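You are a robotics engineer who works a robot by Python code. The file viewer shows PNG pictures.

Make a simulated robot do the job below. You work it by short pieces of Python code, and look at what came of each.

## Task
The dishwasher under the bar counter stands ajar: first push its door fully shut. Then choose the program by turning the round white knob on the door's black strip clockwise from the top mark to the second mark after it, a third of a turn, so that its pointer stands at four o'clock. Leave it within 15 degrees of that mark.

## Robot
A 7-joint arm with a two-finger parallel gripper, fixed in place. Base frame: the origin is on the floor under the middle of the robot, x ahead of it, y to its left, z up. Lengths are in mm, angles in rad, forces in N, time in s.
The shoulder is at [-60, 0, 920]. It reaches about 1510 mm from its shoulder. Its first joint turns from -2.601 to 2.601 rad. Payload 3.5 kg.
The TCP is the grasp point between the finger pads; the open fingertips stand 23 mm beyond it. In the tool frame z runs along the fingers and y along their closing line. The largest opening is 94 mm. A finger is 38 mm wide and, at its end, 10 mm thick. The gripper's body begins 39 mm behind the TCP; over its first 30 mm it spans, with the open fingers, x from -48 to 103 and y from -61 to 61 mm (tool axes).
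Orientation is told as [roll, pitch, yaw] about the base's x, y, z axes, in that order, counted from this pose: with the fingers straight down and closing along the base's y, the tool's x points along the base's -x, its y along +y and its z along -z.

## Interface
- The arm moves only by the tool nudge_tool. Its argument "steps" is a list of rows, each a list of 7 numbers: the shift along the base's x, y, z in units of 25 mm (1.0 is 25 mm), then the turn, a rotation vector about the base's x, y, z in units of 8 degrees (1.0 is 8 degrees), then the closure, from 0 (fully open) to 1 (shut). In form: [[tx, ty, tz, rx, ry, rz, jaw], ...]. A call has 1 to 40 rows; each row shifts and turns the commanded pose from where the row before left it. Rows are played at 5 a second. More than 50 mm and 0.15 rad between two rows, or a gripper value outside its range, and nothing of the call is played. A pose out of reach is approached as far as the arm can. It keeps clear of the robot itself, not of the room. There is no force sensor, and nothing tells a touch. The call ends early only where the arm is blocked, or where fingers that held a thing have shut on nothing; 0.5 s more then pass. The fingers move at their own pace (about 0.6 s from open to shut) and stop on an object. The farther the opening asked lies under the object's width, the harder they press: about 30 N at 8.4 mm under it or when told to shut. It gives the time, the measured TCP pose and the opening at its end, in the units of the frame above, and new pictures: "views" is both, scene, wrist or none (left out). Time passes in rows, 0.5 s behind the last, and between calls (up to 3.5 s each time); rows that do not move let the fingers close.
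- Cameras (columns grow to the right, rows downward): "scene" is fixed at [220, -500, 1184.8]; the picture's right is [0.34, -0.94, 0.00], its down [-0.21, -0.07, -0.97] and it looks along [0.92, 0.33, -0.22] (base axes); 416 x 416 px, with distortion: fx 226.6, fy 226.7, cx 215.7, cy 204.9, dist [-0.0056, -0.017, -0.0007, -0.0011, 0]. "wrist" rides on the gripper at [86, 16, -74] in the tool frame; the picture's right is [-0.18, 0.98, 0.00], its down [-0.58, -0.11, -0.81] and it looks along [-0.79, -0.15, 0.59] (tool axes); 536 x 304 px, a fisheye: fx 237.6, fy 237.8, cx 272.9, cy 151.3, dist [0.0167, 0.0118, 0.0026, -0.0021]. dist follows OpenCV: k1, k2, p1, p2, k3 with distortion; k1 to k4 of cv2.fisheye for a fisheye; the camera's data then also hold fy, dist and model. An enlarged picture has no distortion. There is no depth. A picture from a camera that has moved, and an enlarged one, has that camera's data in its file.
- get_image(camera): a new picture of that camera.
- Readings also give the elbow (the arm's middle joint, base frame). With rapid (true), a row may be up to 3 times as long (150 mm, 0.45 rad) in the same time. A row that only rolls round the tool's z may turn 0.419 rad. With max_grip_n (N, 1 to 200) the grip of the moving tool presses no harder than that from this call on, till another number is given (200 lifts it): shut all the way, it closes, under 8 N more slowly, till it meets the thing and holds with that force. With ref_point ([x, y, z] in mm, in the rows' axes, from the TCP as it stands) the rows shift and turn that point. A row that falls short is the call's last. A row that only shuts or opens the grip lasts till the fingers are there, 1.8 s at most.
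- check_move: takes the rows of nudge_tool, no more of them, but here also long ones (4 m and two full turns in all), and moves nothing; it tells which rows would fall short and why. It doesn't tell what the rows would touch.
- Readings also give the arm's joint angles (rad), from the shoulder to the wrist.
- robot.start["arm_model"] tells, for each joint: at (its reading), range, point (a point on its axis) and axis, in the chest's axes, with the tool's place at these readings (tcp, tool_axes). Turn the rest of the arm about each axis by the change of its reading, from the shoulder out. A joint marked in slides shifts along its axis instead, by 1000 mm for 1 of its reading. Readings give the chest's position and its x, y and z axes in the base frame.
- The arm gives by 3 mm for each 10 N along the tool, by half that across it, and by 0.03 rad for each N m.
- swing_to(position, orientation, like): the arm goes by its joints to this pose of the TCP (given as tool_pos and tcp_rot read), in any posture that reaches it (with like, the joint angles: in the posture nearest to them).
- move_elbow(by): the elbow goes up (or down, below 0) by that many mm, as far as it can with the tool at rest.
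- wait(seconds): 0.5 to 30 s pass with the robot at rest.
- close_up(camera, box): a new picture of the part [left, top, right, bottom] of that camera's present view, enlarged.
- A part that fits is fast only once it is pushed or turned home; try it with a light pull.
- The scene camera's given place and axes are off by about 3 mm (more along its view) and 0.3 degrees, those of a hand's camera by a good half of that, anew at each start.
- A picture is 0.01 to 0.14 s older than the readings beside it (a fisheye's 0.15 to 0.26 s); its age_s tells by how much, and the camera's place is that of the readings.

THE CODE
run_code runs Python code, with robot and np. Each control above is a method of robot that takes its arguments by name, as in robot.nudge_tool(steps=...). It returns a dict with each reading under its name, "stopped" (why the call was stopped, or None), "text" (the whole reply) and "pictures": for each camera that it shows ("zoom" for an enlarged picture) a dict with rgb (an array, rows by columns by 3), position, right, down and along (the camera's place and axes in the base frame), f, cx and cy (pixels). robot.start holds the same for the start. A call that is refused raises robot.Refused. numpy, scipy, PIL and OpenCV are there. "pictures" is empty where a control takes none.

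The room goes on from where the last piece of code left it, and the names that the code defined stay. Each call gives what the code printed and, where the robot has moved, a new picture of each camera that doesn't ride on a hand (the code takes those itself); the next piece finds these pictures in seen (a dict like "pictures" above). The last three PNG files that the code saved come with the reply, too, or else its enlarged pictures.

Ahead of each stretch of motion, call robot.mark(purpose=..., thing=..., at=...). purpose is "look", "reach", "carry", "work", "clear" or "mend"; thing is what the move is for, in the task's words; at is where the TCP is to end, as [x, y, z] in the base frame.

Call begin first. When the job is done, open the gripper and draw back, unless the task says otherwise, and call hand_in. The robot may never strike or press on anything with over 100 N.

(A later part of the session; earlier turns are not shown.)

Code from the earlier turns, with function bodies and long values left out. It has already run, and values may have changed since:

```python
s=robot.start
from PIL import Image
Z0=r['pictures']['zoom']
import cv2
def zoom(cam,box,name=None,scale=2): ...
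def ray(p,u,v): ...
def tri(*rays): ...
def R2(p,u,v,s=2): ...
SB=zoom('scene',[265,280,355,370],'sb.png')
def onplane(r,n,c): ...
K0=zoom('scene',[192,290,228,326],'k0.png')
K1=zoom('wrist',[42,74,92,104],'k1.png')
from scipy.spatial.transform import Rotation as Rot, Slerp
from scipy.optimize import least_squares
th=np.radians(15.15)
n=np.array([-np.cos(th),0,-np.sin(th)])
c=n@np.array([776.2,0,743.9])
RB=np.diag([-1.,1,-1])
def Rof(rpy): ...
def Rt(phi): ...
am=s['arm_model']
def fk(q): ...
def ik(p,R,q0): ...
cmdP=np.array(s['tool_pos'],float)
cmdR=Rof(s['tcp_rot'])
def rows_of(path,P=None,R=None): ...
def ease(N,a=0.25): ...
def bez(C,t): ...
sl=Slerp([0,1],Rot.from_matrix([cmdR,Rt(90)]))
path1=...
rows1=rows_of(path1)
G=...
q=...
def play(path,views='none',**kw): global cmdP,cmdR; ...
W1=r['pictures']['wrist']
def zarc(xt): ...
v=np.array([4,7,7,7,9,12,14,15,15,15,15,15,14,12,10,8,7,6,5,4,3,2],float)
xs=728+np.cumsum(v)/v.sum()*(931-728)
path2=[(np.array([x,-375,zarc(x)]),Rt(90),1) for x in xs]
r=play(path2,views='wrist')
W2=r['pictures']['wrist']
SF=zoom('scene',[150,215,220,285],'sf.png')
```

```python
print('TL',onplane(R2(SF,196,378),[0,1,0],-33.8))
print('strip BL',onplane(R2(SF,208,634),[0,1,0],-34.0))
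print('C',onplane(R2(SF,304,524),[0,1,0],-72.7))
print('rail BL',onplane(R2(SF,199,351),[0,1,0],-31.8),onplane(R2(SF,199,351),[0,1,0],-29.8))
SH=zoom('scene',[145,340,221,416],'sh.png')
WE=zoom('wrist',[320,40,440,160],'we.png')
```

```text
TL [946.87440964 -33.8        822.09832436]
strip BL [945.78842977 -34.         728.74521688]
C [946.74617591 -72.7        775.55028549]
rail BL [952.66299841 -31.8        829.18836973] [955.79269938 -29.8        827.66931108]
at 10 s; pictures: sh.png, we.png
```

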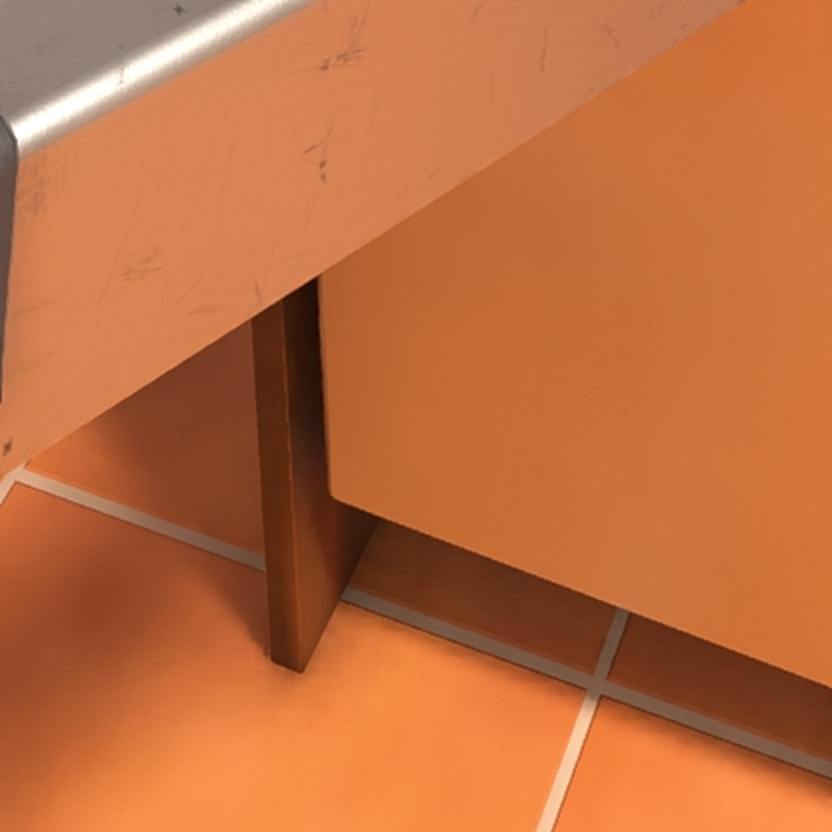

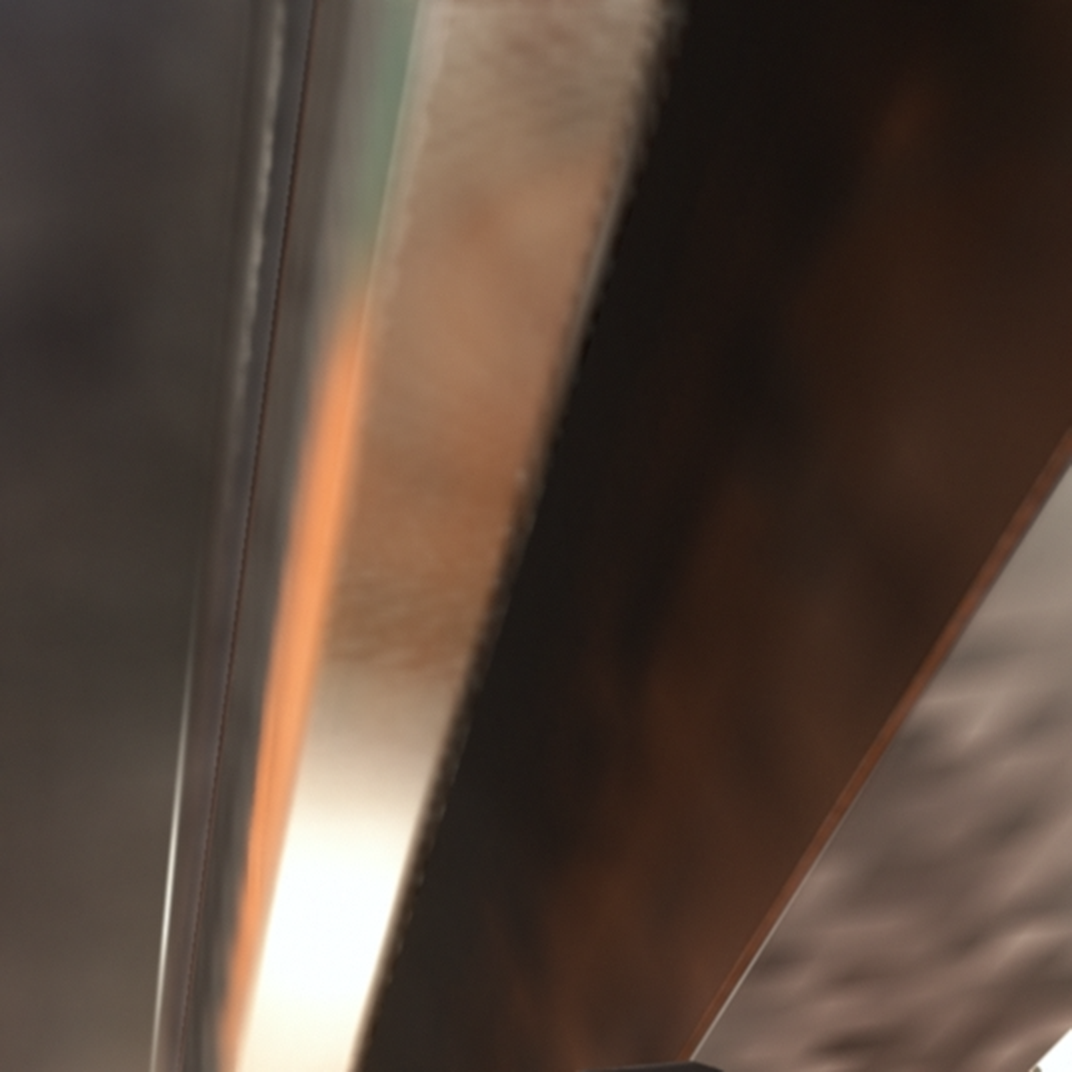

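```python
print('BL',onplane(R2(SH,331,495),[0,1,0],-34))
z=cmdP[2]
path3=[(np.array([x,-375,z]),Rt(90),1) for x in (933,935.5,938,940)]
robot.mark(purpose='work',thing='dishwasher door',at=[940,-375,float(z)])
r=play(path3,views='wrist')
W3=r['pictures']['wrist'];Image.fromarray(W3['rgb']).resize((1072,608),Image.LANCZOS).save('w.png')
SF2=zoom('scene',[150,215,220,285],'sf.png')
SG2=zoom('scene',[290,240,370,320],'sg.png')
```

```text
BL [949.95687417 -34.         110.12501626]
clock: 10.9
tool_pos: [926.8, -374.7, 779.5]
tcp_rot: [1.572, -0.001, -1.572]
width: 0.0
joint angles: [0.429, 1.417, 0.182, 0.185, 1.89, -0.456, -0.354]
elbow: [664.9, -331.8, 796.9]
joints allow a turn about the tool's z of: [3.316, -2.618]
chest position: [-61.8, -0.1, 918.3]
chest axes: [[1.0, -0.0002, 0.0008], [0.0002, 1.0, 0.0005], [-0.0008, -0.0005, 1.0]]
stopped None cmd [ 940. -375.  780.] err [-13.2   0.3  -0.5] rot err deg [-0.06 -0.07 -0.07]
at 11 s; pictures: scene, w.png, sf.png, sg.png
```

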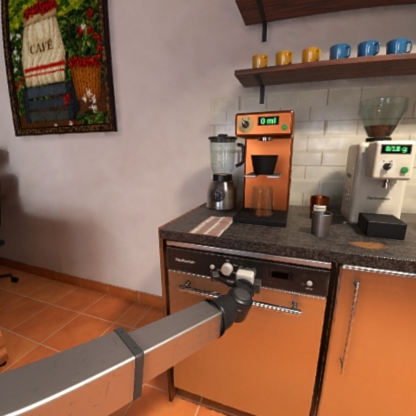

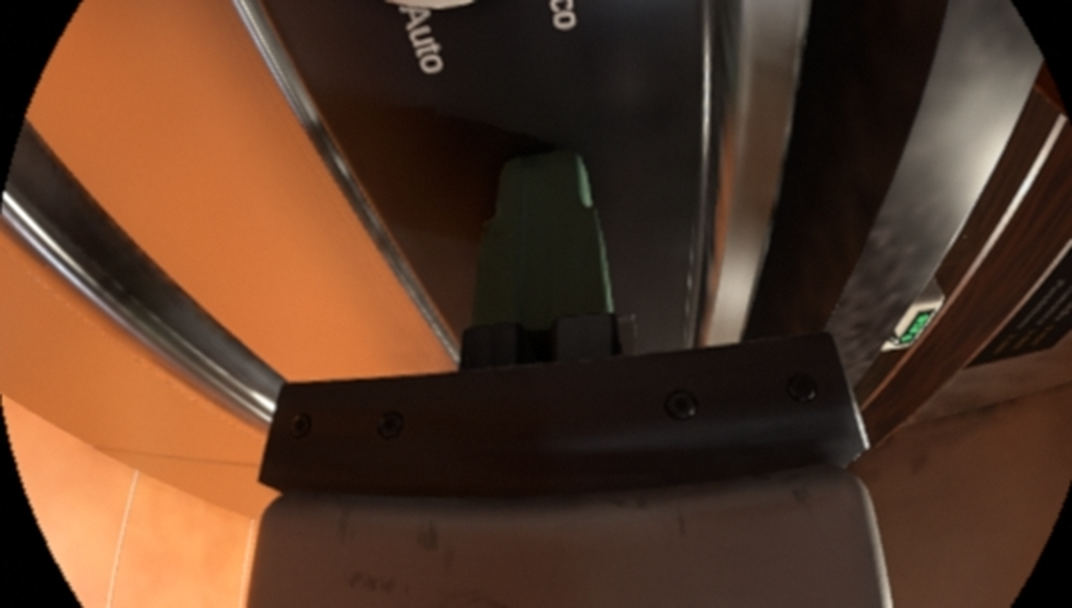

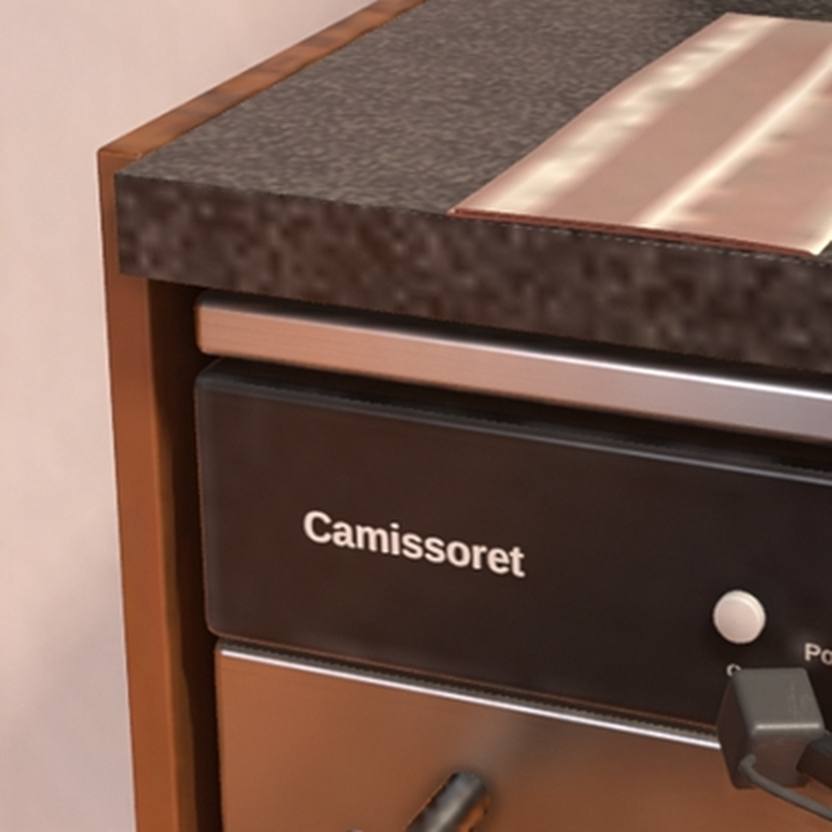

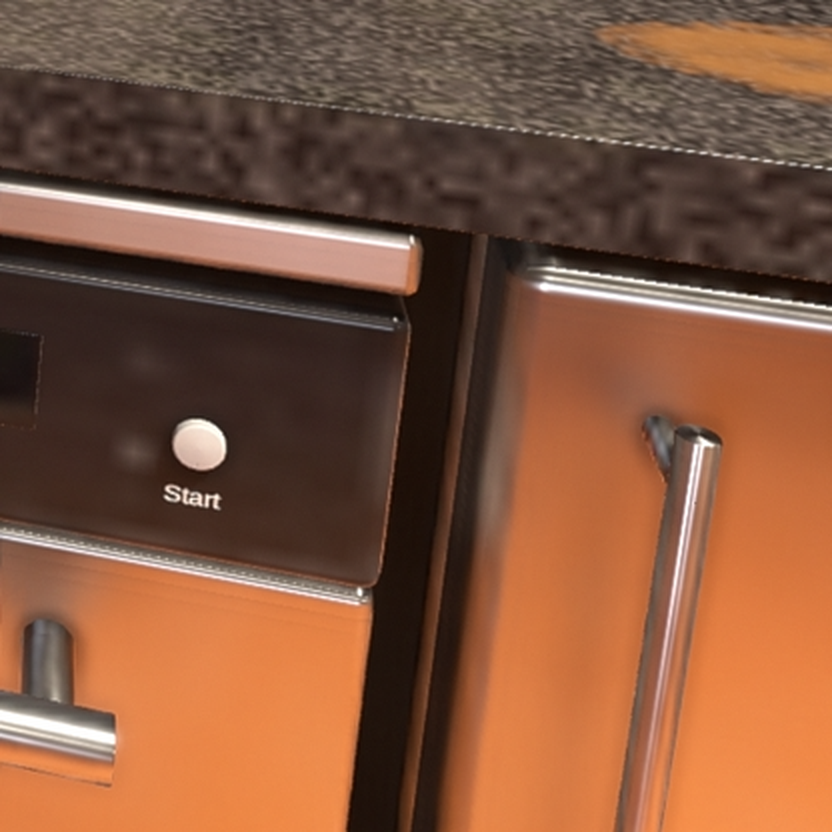

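```python
print('panel TL',onplane(R2(SF2,216,648),[0,1,0],-34))
print('On btn',onplane(R2(SF2,737,618),[0,1,0],-228.35))
goal=np.array([888,-288.6,777.])
ts=ease(12,0.3)
path4=[(bez([cmdP,[880,-375,780],[868,-335,778],[868,-288.6,777],goal],t),Rt(90),1-0.68*np.clip((t-0.2)/0.55,0,1)) for t in ts]
for p,_,j in path4: print(p.round(),round(j,2))
robot.mark(purpose='reach',thing='round white knob',at=goal.tolist())
r=play(path4,views='wrist')
W4=r['pictures']['wrist'];Image.fromarray(W4['rgb']).resize((1072,608),Image.LANCZOS).save('w.png')
WK=zoom('wrist',[205,10,345,130],'wk.png')
SF3=zoom('scene',[150,215,220,285],'sf.png')
```

```text
panel TL [950.30396325 -34.         721.15200413]
On btn [ 943.23803965 -228.35        770.90996846]
[ 936. -375.  780.] 1.0
[ 925. -374.  780.] 1.0
[ 910. -370.  780.] 1.0
[ 894. -361.  779.] 0.92
[ 883. -348.  779.] 0.78
[ 877. -333.  778.] 0.63
[ 874. -318.  778.] 0.48
[ 875. -304.  777.] 0.34
[ 879. -294.  777.] 0.32
[ 883. -290.  777.] 0.32
[ 887. -289.  777.] 0.32
[ 888. -289.  777.] 0.32
clock: 13.7
tool_pos: [888.6, -288.8, 776.8]
tcp_rot: [1.572, 0.004, -1.57]
width: 62.7
joint angles: [0.354, 1.4, 0.148, 0.152, 2.004, -0.393, -0.461]
elbow: [622.1, -255.9, 795.0]
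joints allow a turn about the tool's z of: [3.491, -2.443]
chest position: [-60.5, -0.7, 919.4]
chest axes: [[1.0, 0.0, 0.0002], [0.0, 1.0, 0.0003], [-0.0002, -0.0003, 1.0]]
stopped None cmd [ 888.  -288.6  777. ] err [ 0.6 -0.2 -0.2] rot err deg [ 0.23 -0.07  0.05]
at 14 s; pictures: scene, w.png, wk.png, sf.png
```

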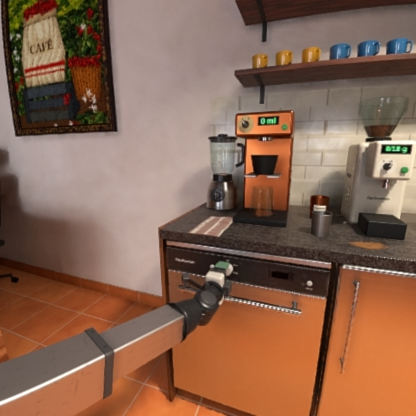

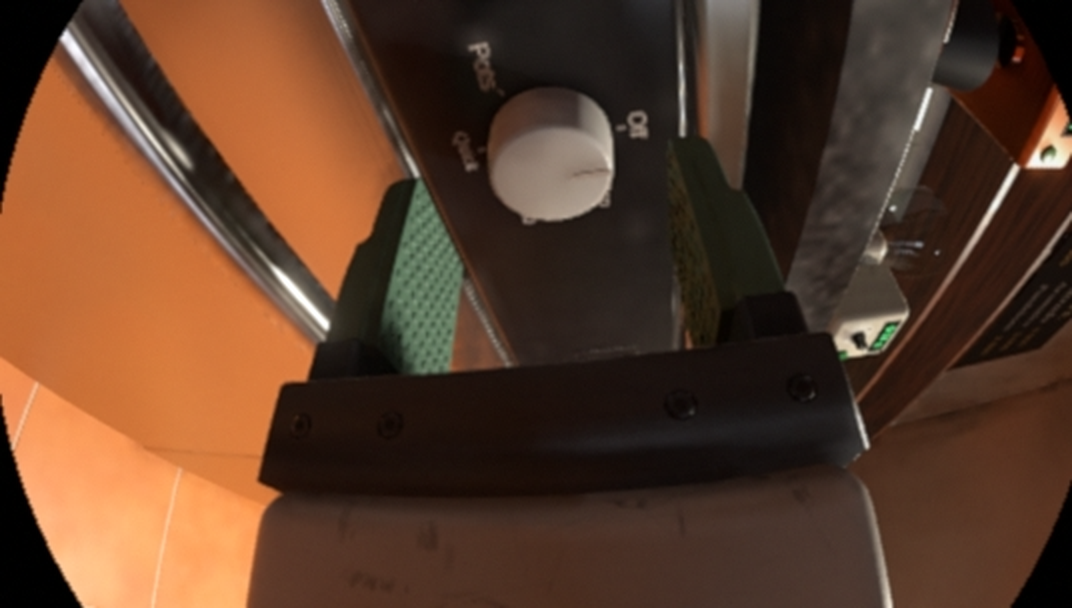

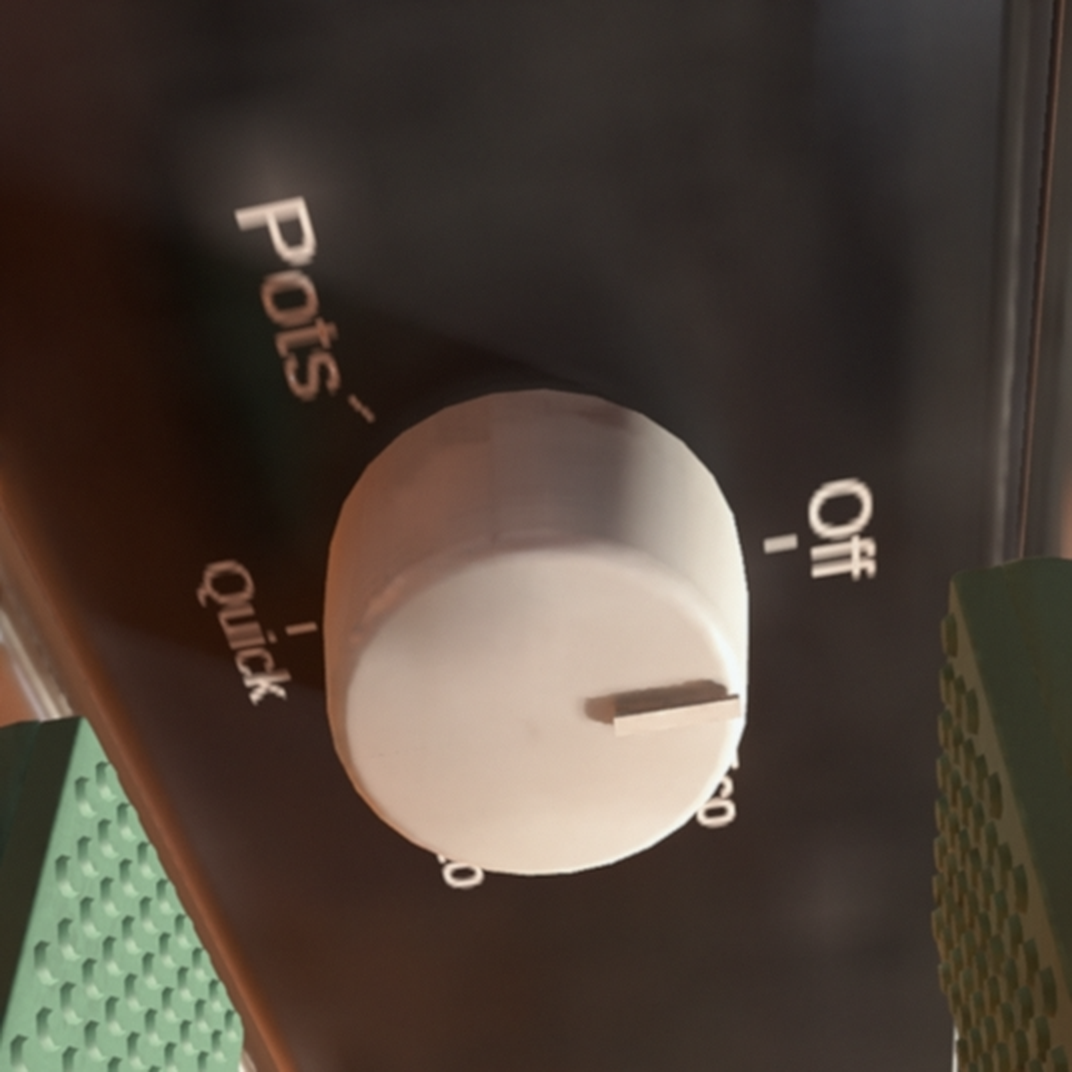

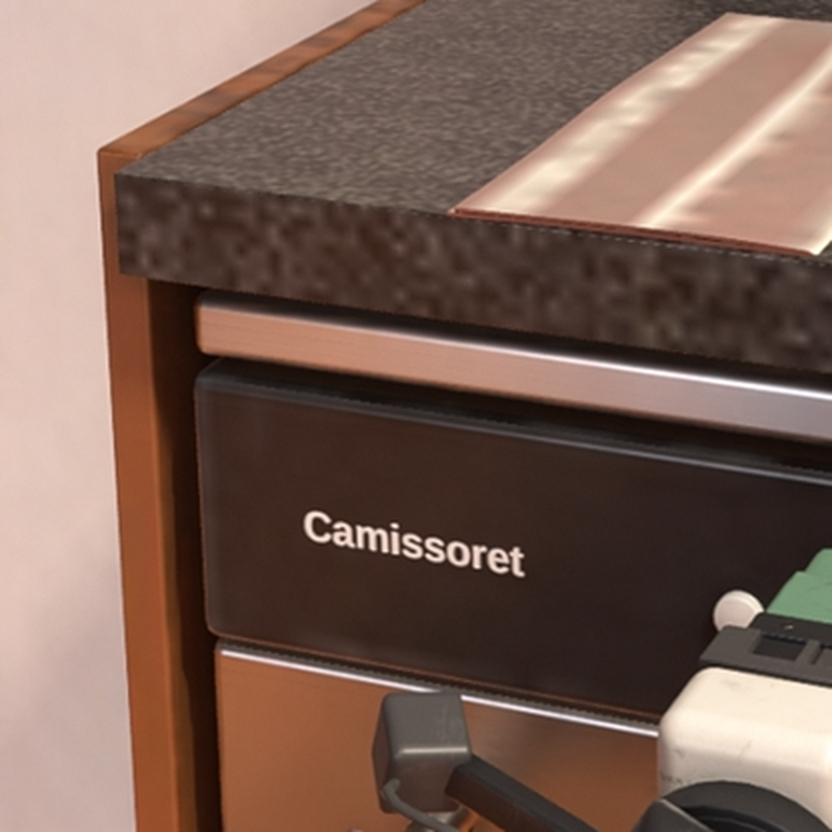

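```python
X=[1,0,0]
for xd in (947.5,949.8):
    m={k:onplane(R2(WK,*uv),X,xd) for k,uv in dict(off=(781,544),quick=(301,629),pots=(362,408)).items()}
    print(xd,{k:v.round(1) for k,v in m.items()},((m['off']+m['quick'])/2).round(1))
def circ(P):
    P=np.array(P)[:,1:];A=np.c_[2*P,np.ones(len(P))];x=np.linalg.lstsq(A,(P**2).sum(1),rcond=None)[0]
    rr=np.sqrt(x[2]+x[:2]@x[:2]);return x[:2].round(1),rr.round(1),(np.linalg.norm(P-x[:2],axis=1)-rr).std().round(2)
print('base',circ([onplane(R2(WK,*uv),X,949) for uv in [(330,560),(365,470),(440,411),(545,389),(640,413),(712,475),(742,545)]]))
for xf in (925,927.5): print('face',xf,circ([onplane(R2(WK,*uv),X,xf) for uv in [(345,730),(375,803),(440,853),(540,875),(640,850),(712,790),(742,700),(700,600),(620,550),(520,542),(430,575),(365,645)]]))
print('o of Auto',tri(R2(WK,463,875),R2(W3,431,63)),'o of Eco',tri(R2(WK,716,812),R2(W3,564,19)))
print('ptr',onplane(R2(WK,615,726),X,926),onplane(R2(WK,738,709),X,926))
# finger tips as a check of the camera mount
print('tips',onplane(R2(WK,82,718),X,911.6),onplane(R2(WK,952,574),X,911.6))
```

```text
947.5 {'off': array([ 947.5, -291.3,  800.5]), 'quick': array([ 947.5, -291.8,  752.6]), 'pots': array([ 947.5, -270.9,  764.7])} [ 947.5 -291.6  776.5]
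949.8 {'off': array([ 949.8, -292.9,  800.6]), 'quick': array([ 949.8, -293.4,  751.9]), 'pots': array([ 949.8, -272.1,  764.2])} [ 949.8 -293.1  776.3]
base (array([-293.1,  776.4]), np.float64(20.5), np.float64(0.04))
face 925 (array([-290.4,  777.3]), np.float64(17.9), np.float64(0.3))
face 927.5 (array([-292.4,  777. ]), np.float64(18.3), np.float64(0.31))
o of Auto (array([ 943.38062806, -323.69664277,  762.91334232]), [0.6, 0.6]) o of Eco (array([ 943.07616318, -319.72710092,  791.82864145]), [0.3, 0.3])
ptr [ 926.         -292.49289332  783.48194068] [ 926.         -292.68783224  794.4687933 ]
tips [ 911.6        -272.42006615  743.83019053] [ 911.6        -272.1507989   810.01425712]
at 14 s; pictures: none, as the robot has not moved
```

```python
FL=zoom('wrist',[165,75,265,195],'fl.png')
FR=zoom('wrist',[310,60,410,180],'fr.png')
SK=zoom('scene',[200,248,248,296],'sk.png')
print(WK['position'],W3['position'])
```

```text
[ 812.5 -201.6  791.6] [ 850.6 -286.4  794.9]
at 14 s; pictures: fl.png, fr.png, sk.png
```

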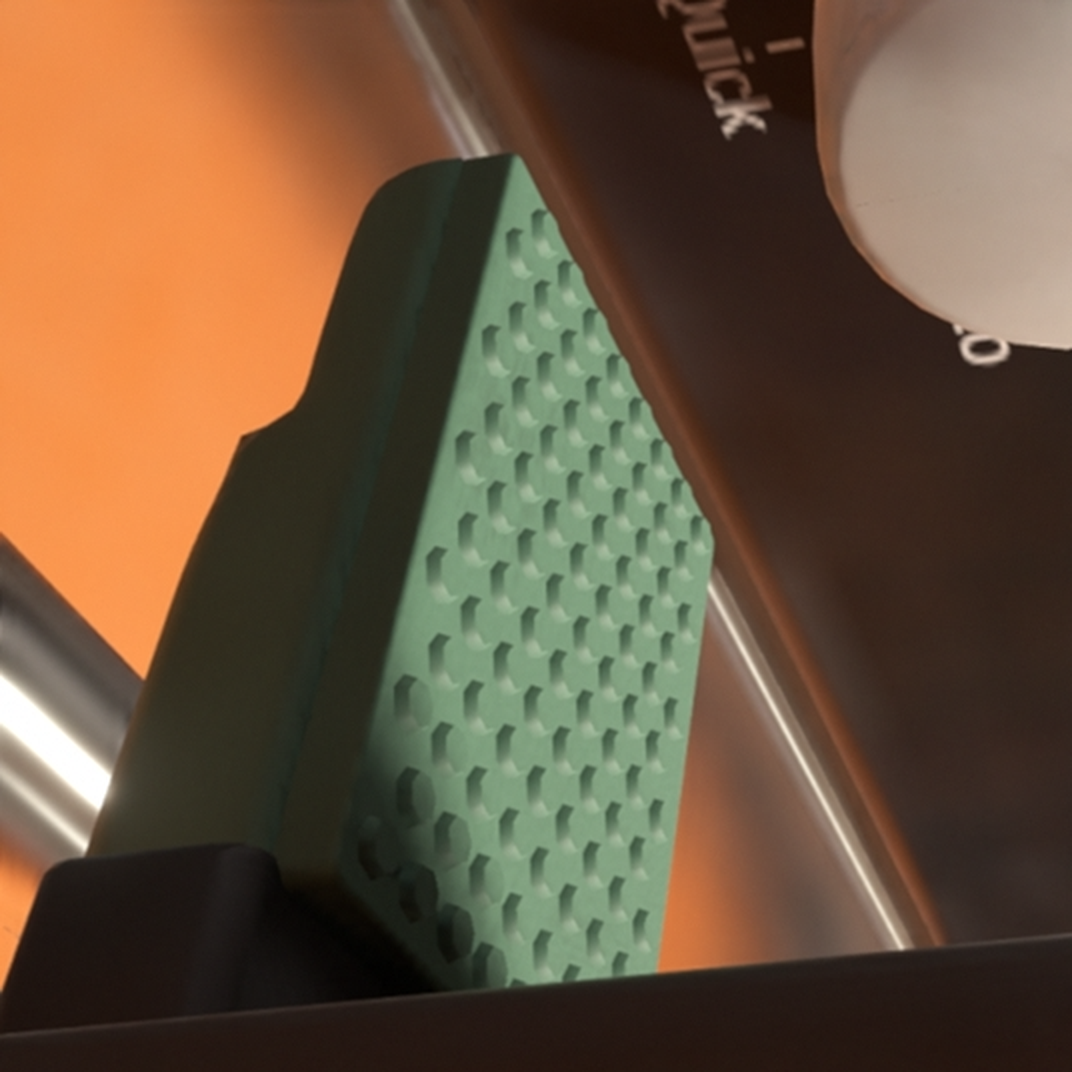

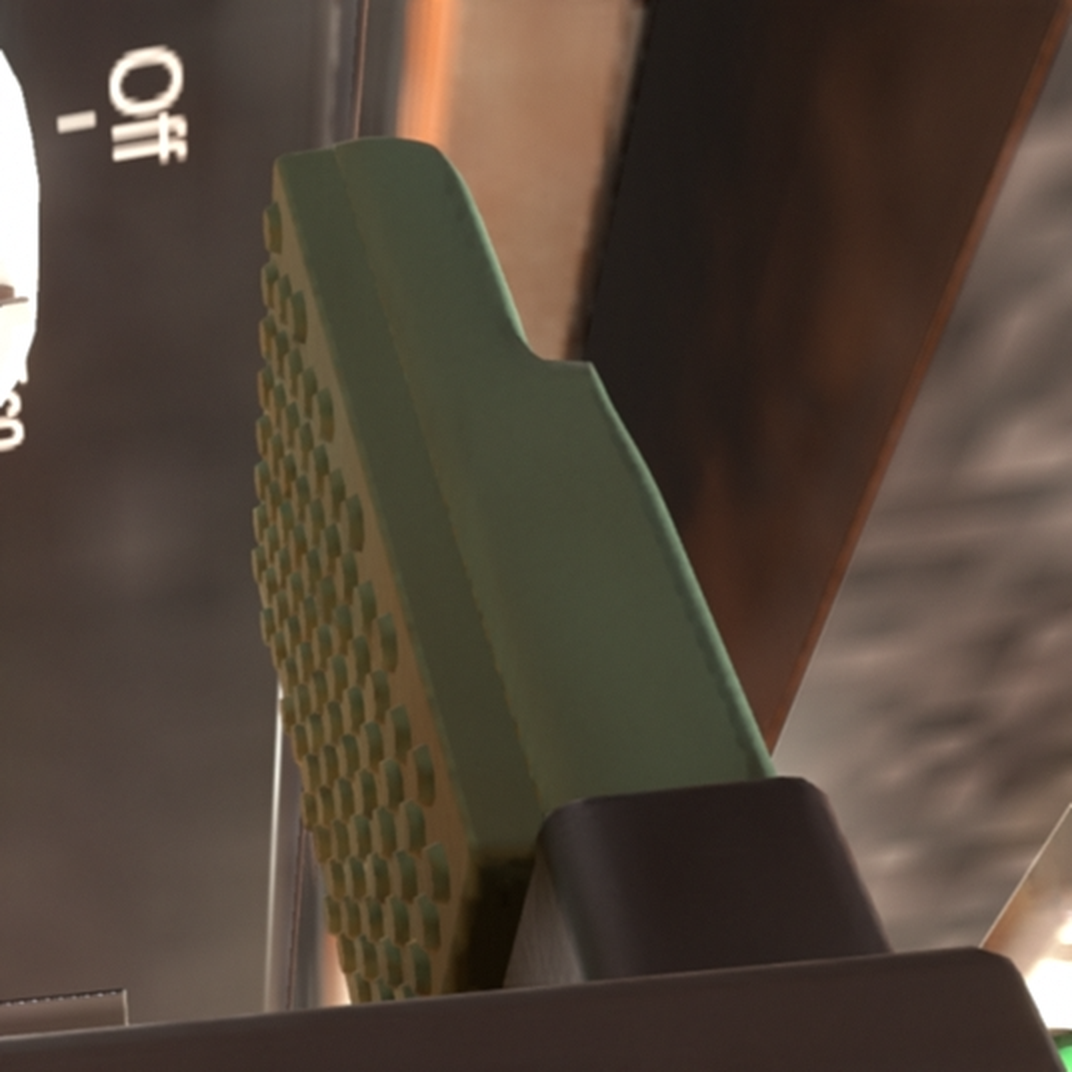

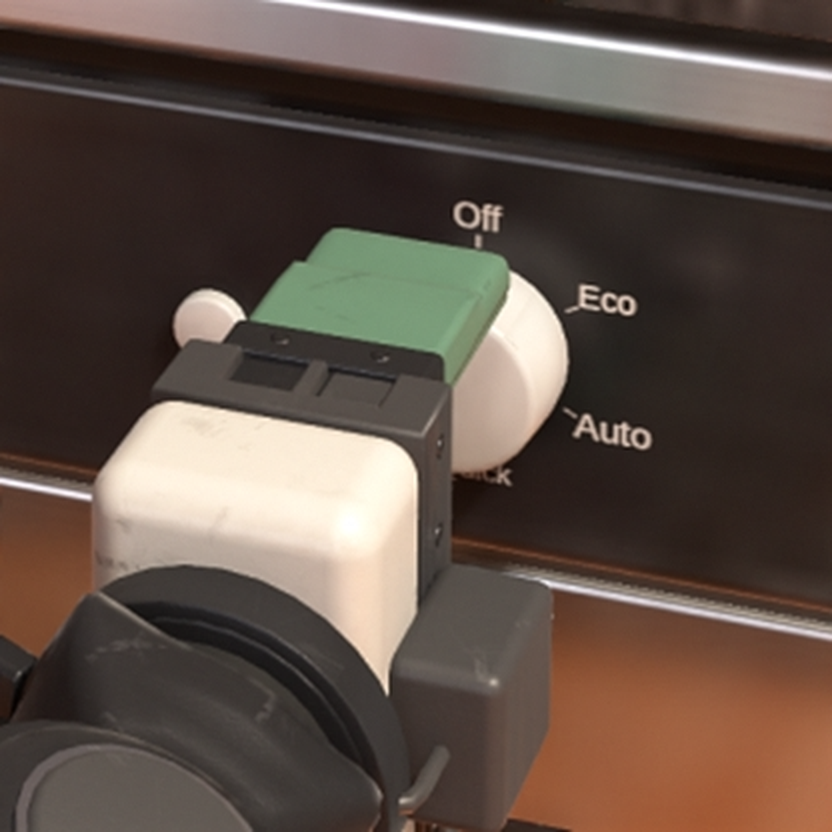

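```python
for xt in (907,909,911.6):
    a,b,c_=[onplane(r_,X,xt) for r_ in (R2(FL,515,153),R2(FL,714,540),R2(FR,276,160))]
    print(xt,a.round(1),b.round(1),c_.round(1),'mid y',((a[1]+b[1])/2).round(1),'w',(a[1]-b[1]).round(1),'sep',(c_[2]-a[2]).round(1),'midz',((c_[2]+a[2])/2).round(1))
print('off mark',tri(R2(SK,478,241),R2(WK,781,544)),[onplane(R2(SK,478,241),X,x).round(1) for x in (946,949.8)])
print('o Auto',tri(R2(SK,641,439),R2(WK,463,875)),tri(R2(SK,641,439),R2(W3,431,63)))
print('finger tip scene',[ [onplane(R2(SK,*uv),X,x).round(1) for uv in ((331,227),(509,254))] for x in (908,911.6)])
```

```text
907 [ 907.  -268.9  746.1] [ 907.  -305.2  746.3] [ 907.  -269.   809.1] mid y -287.1 w 36.3 sep 63.0 midz 777.6
909 [ 909.  -270.4  745.2] [ 909.  -307.4  745.3] [ 909.  -270.5  809.5] mid y -288.9 w 37.1 sep 64.3 midz 777.3
911.6 [ 911.6 -272.2  743.9] [ 911.6 -310.3  744.1] [ 911.6 -272.3  810. ] mid y -291.2 w 38.1 sep 66.1 midz 777.0
off mark (array([ 944.21489223, -288.65922948,  800.83726017]), [0.7, 0.7]) [array([ 946. , -287.8,  800.6]), array([ 949.8, -286.7,  798.6])]
o Auto (array([ 943.96831912, -324.36521693,  762.48169143]), [0.3, 0.3]) (array([ 944.55358655, -324.10027474,  762.86281795]), [0.3, 0.3])
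finger tip scene [[array([ 908. , -268.1,  818.5]), array([ 908. , -305.4,  819. ])], [array([ 911.6, -266.9,  816.6]), array([ 911.6, -304.4,  817.1])]]
at 14 s; pictures: none, as the robot has not moved
```

```python
goal=np.array([922.5,-290.1,776.7])
path5=[(bez([cmdP,[900,goal[1],goal[2]],goal],t),Rt(90),0.32) for t in ease(6,0.35)]+[(goal,Rt(90),1.0)]
turn=[(goal,Rt(90+120*t),1.0) for t in ease(16,0.25)]
print(robot.check_move(steps=rows_of(path5+turn))['text'])
robot.mark(purpose='reach',thing='round white knob',at=goal.tolist())
r=play(path5,views='wrist')
W5=r['pictures']['wrist'];Image.fromarray(W5['rgb']).resize((1072,608),Image.LANCZOS).save('w.png')
WK2=zoom('wrist',[205,50,345,190],'wk.png')
```

```text
every row is in reach
clock: 16.1
tool_pos: [924.7, -289.9, 776.3]
tcp_rot: [1.572, 0.004, -1.568]
width: 39.4
joint angles: [0.344, 1.407, 0.164, 0.169, 2.002, -0.38, -0.456]
elbow: [657.7, -259.6, 795.5]
joints allow a turn about the tool's z of: [3.491, -2.443]
chest position: [-60.4, -0.6, 919.4]
chest axes: [[1.0, 0.0, 0.0002], [0.0, 1.0, 0.0003], [-0.0002, -0.0003, 1.0]]
stopped None cmd [ 922.5 -290.1  776.7] err [ 2.2  0.2 -0.4] rot err deg [ 0.23 -0.07  0.16]
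at 16 s; pictures: scene, w.png, wk.png
```

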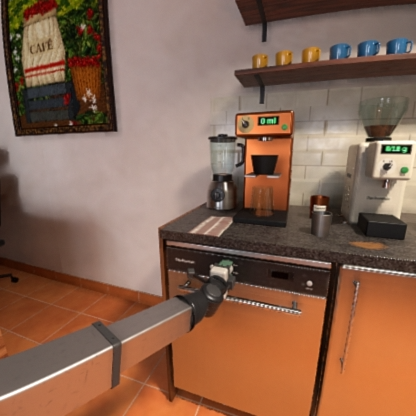

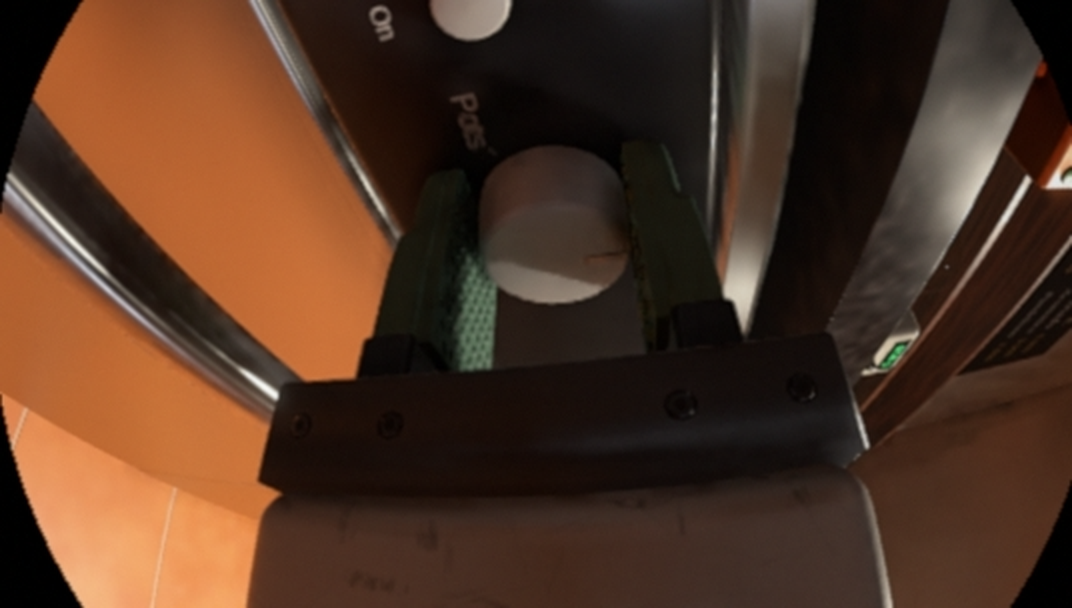

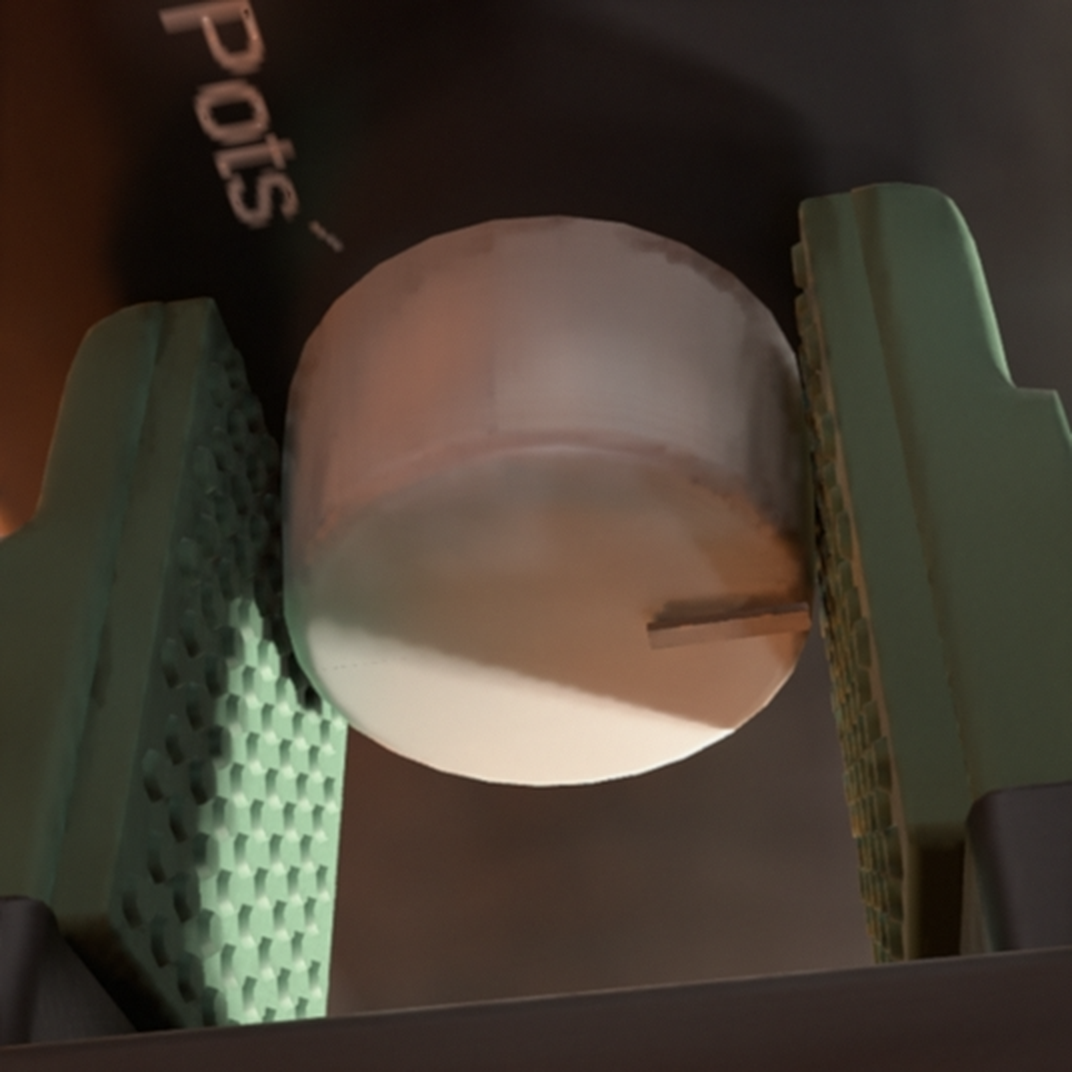

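```python
robot.mark(purpose='work',thing='round white knob',at=goal.tolist())
r=play(turn,views='wrist')
W6=r['pictures']['wrist'];Image.fromarray(W6['rgb']).resize((1072,608),Image.LANCZOS).save('w.png')
WK3=zoom('wrist',[205,50,345,190],'wk.png')
```

```text
clock: 19.6
tool_pos: [924.3, -290.1, 776.4]
tcp_rot: [-1.574, 1.041, 1.561]
width: 39.4
joint angles: [0.342, 1.407, 0.164, 0.168, 2.014, -0.374, 1.63]
elbow: [658.2, -255.7, 795.3]
joints allow a turn about the tool's z of: [1.396, -4.538]
chest position: [-60.5, -0.6, 919.4]
chest axes: [[1.0, 0.0, 0.0003], [0.0, 1.0, 0.0002], [-0.0003, -0.0002, 1.0]]
stopped None cmd [ 922.5 -290.1  776.7] err [ 1.8  0.  -0.3] rot err deg [ 0.35 -0.09 -0.4 ]
at 20 s; pictures: scene, w.png, wk.png
```

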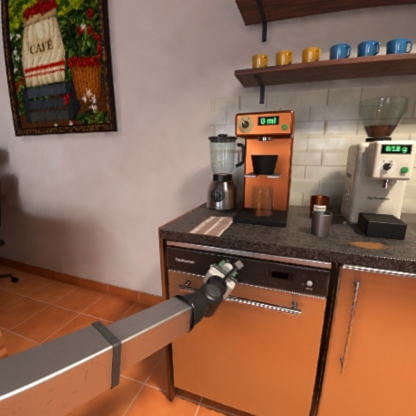

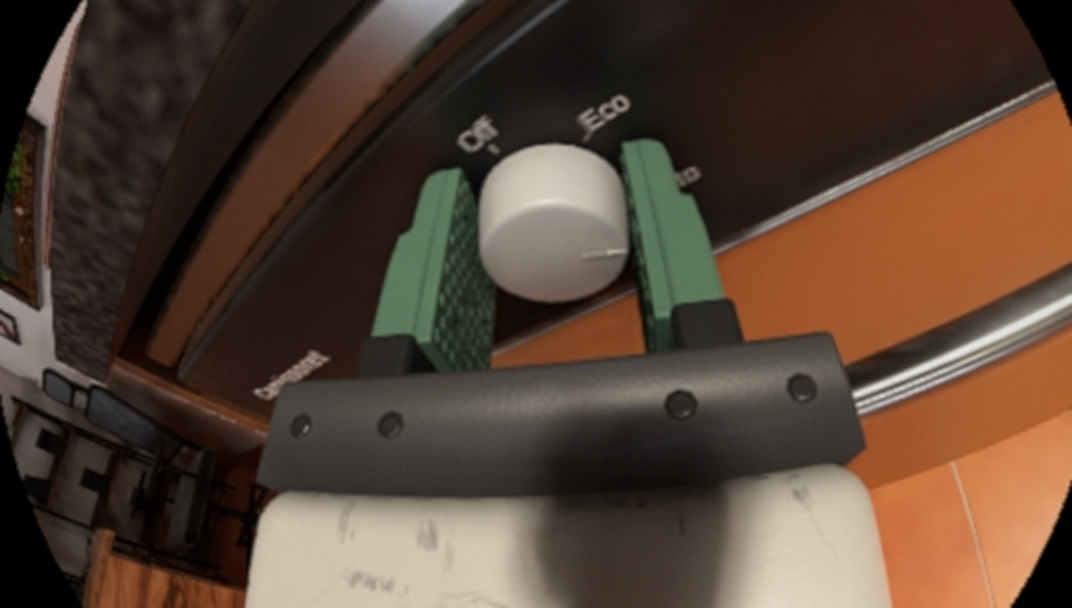

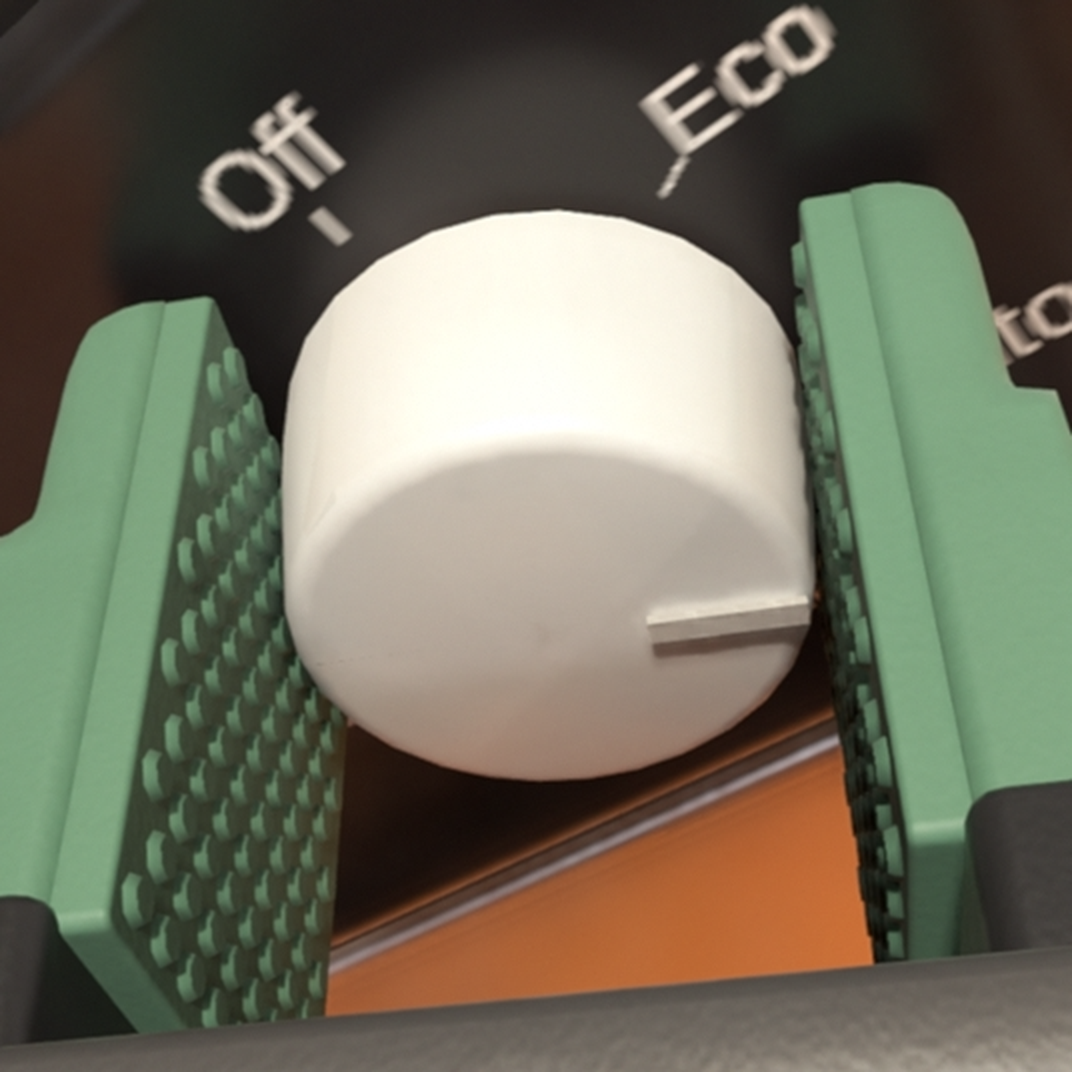

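```python
end=np.array([815,goal[1],goal[2]])
path7=[(goal,Rt(210),0.38)]+[(goal+(end-goal)*t,Rt(210),0.38*(1-np.clip((t-0.25)/0.45,0,1))) for t in ease(8,0.35)]
robot.mark(purpose='clear',thing='round white knob',at=end.tolist())
r=play(path7,views='wrist')
W7=r['pictures']['wrist'];Image.fromarray(W7['rgb']).resize((1072,608),Image.LANCZOS).save('w.png')
WK4=zoom('wrist',[235,0,315,70],'wk.png')
SF4=zoom('scene',[150,215,220,285],'sf.png')
SK2=zoom('scene',[208,250,248,290],'sk.png')
```

```text
clock: 22.0
tool_pos: [815.3, -289.7, 775.7]
tcp_rot: [-1.573, 1.043, 1.564]
width: 93.1
joint angles: [0.389, 1.386, 0.115, 0.119, 2.002, -0.424, 1.63]
elbow: [552.1, -255.2, 794.6]
joints allow a turn about the tool's z of: [1.396, -4.538]
chest position: [-60.5, -0.7, 919.4]
chest axes: [[1.0, 0.0, 0.0003], [0.0, 1.0, 0.0003], [-0.0003, -0.0003, 1.0]]
stopped None cmd [ 815.  -290.1  776.7] err [ 0.3  0.4 -1. ] rot err deg [ 0.24 -0.06 -0.28]
at 22 s; pictures: scene, wk.png, sf.png, sk.png
```

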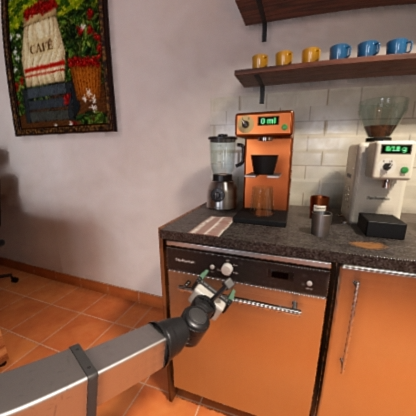

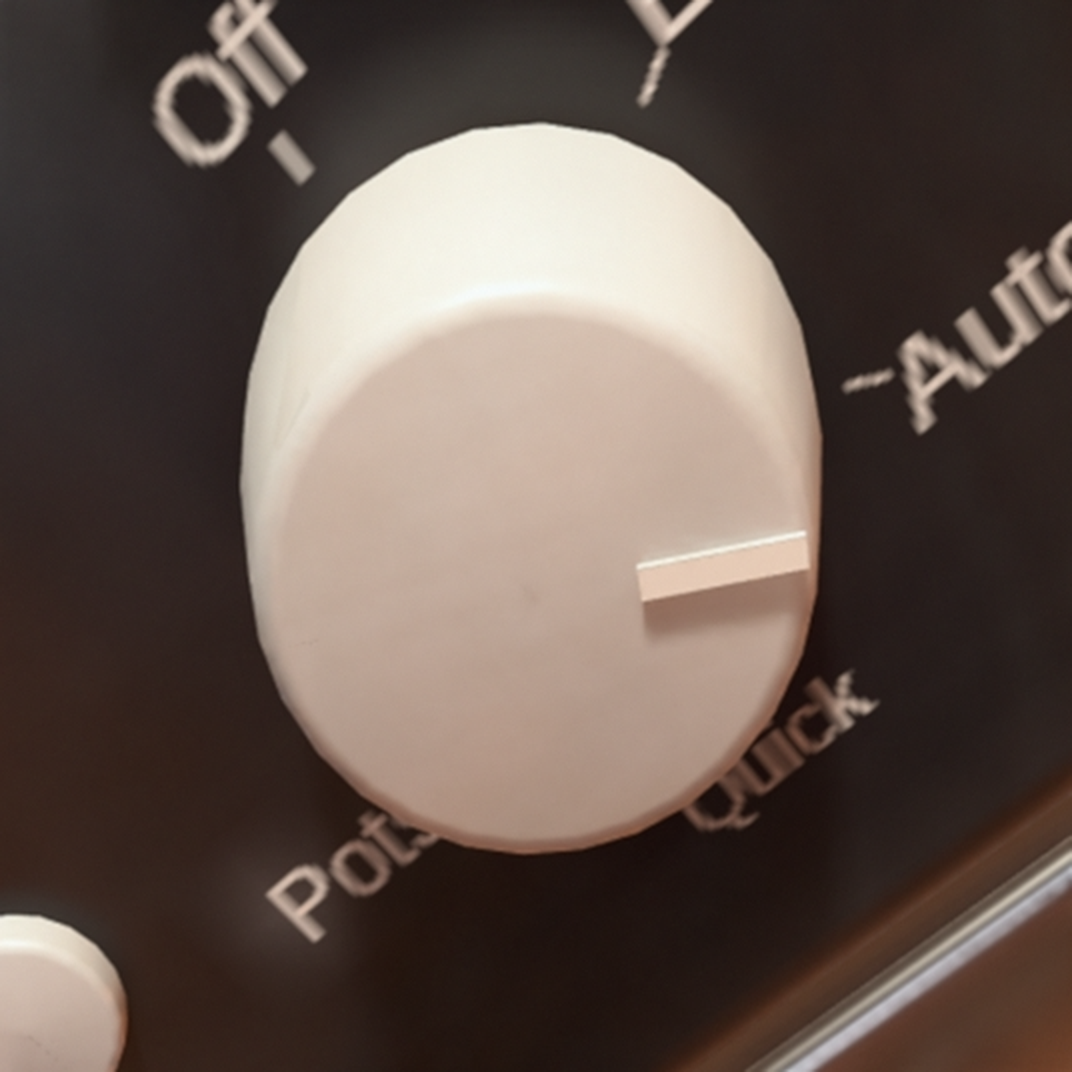

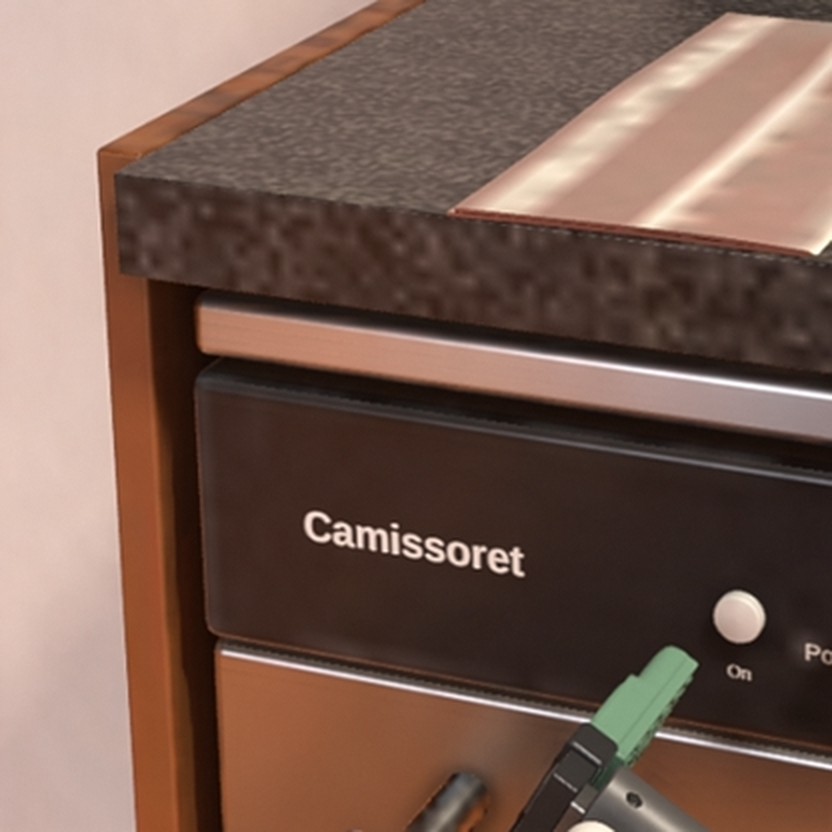

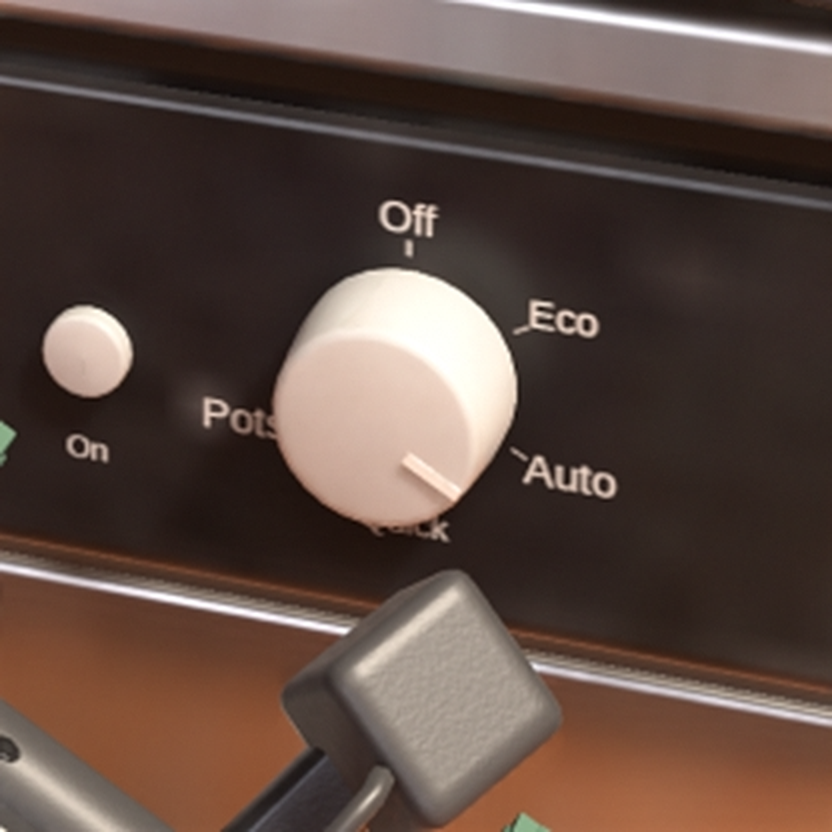

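```python
a,b=[onplane(R2(WK4,*uv),X,925) for uv in ((641,585),(807,552))]
d=b-a;print('pointer, clockwise from top:',np.degrees(np.arctan2(-d[1],d[2])).round(1))
g=lambda z:cv2.cvtColor(z['rgb'],cv2.COLOR_RGB2GRAY)[230:310,130:290].astype(np.float32)
print('door shift since pressed home (px):',cv2.phaseCorrelate(g(SF2),g(SF4)))
```

```text
pointer, clockwise from top: 119.7
door shift since pressed home (px): ((-0.03869800768846687, 0.007212796372726871), 0.9508623987436294)
at 22 s; pictures: none, as the robot has not moved
```

Request:
hand_in()

```text
Handed in.
```

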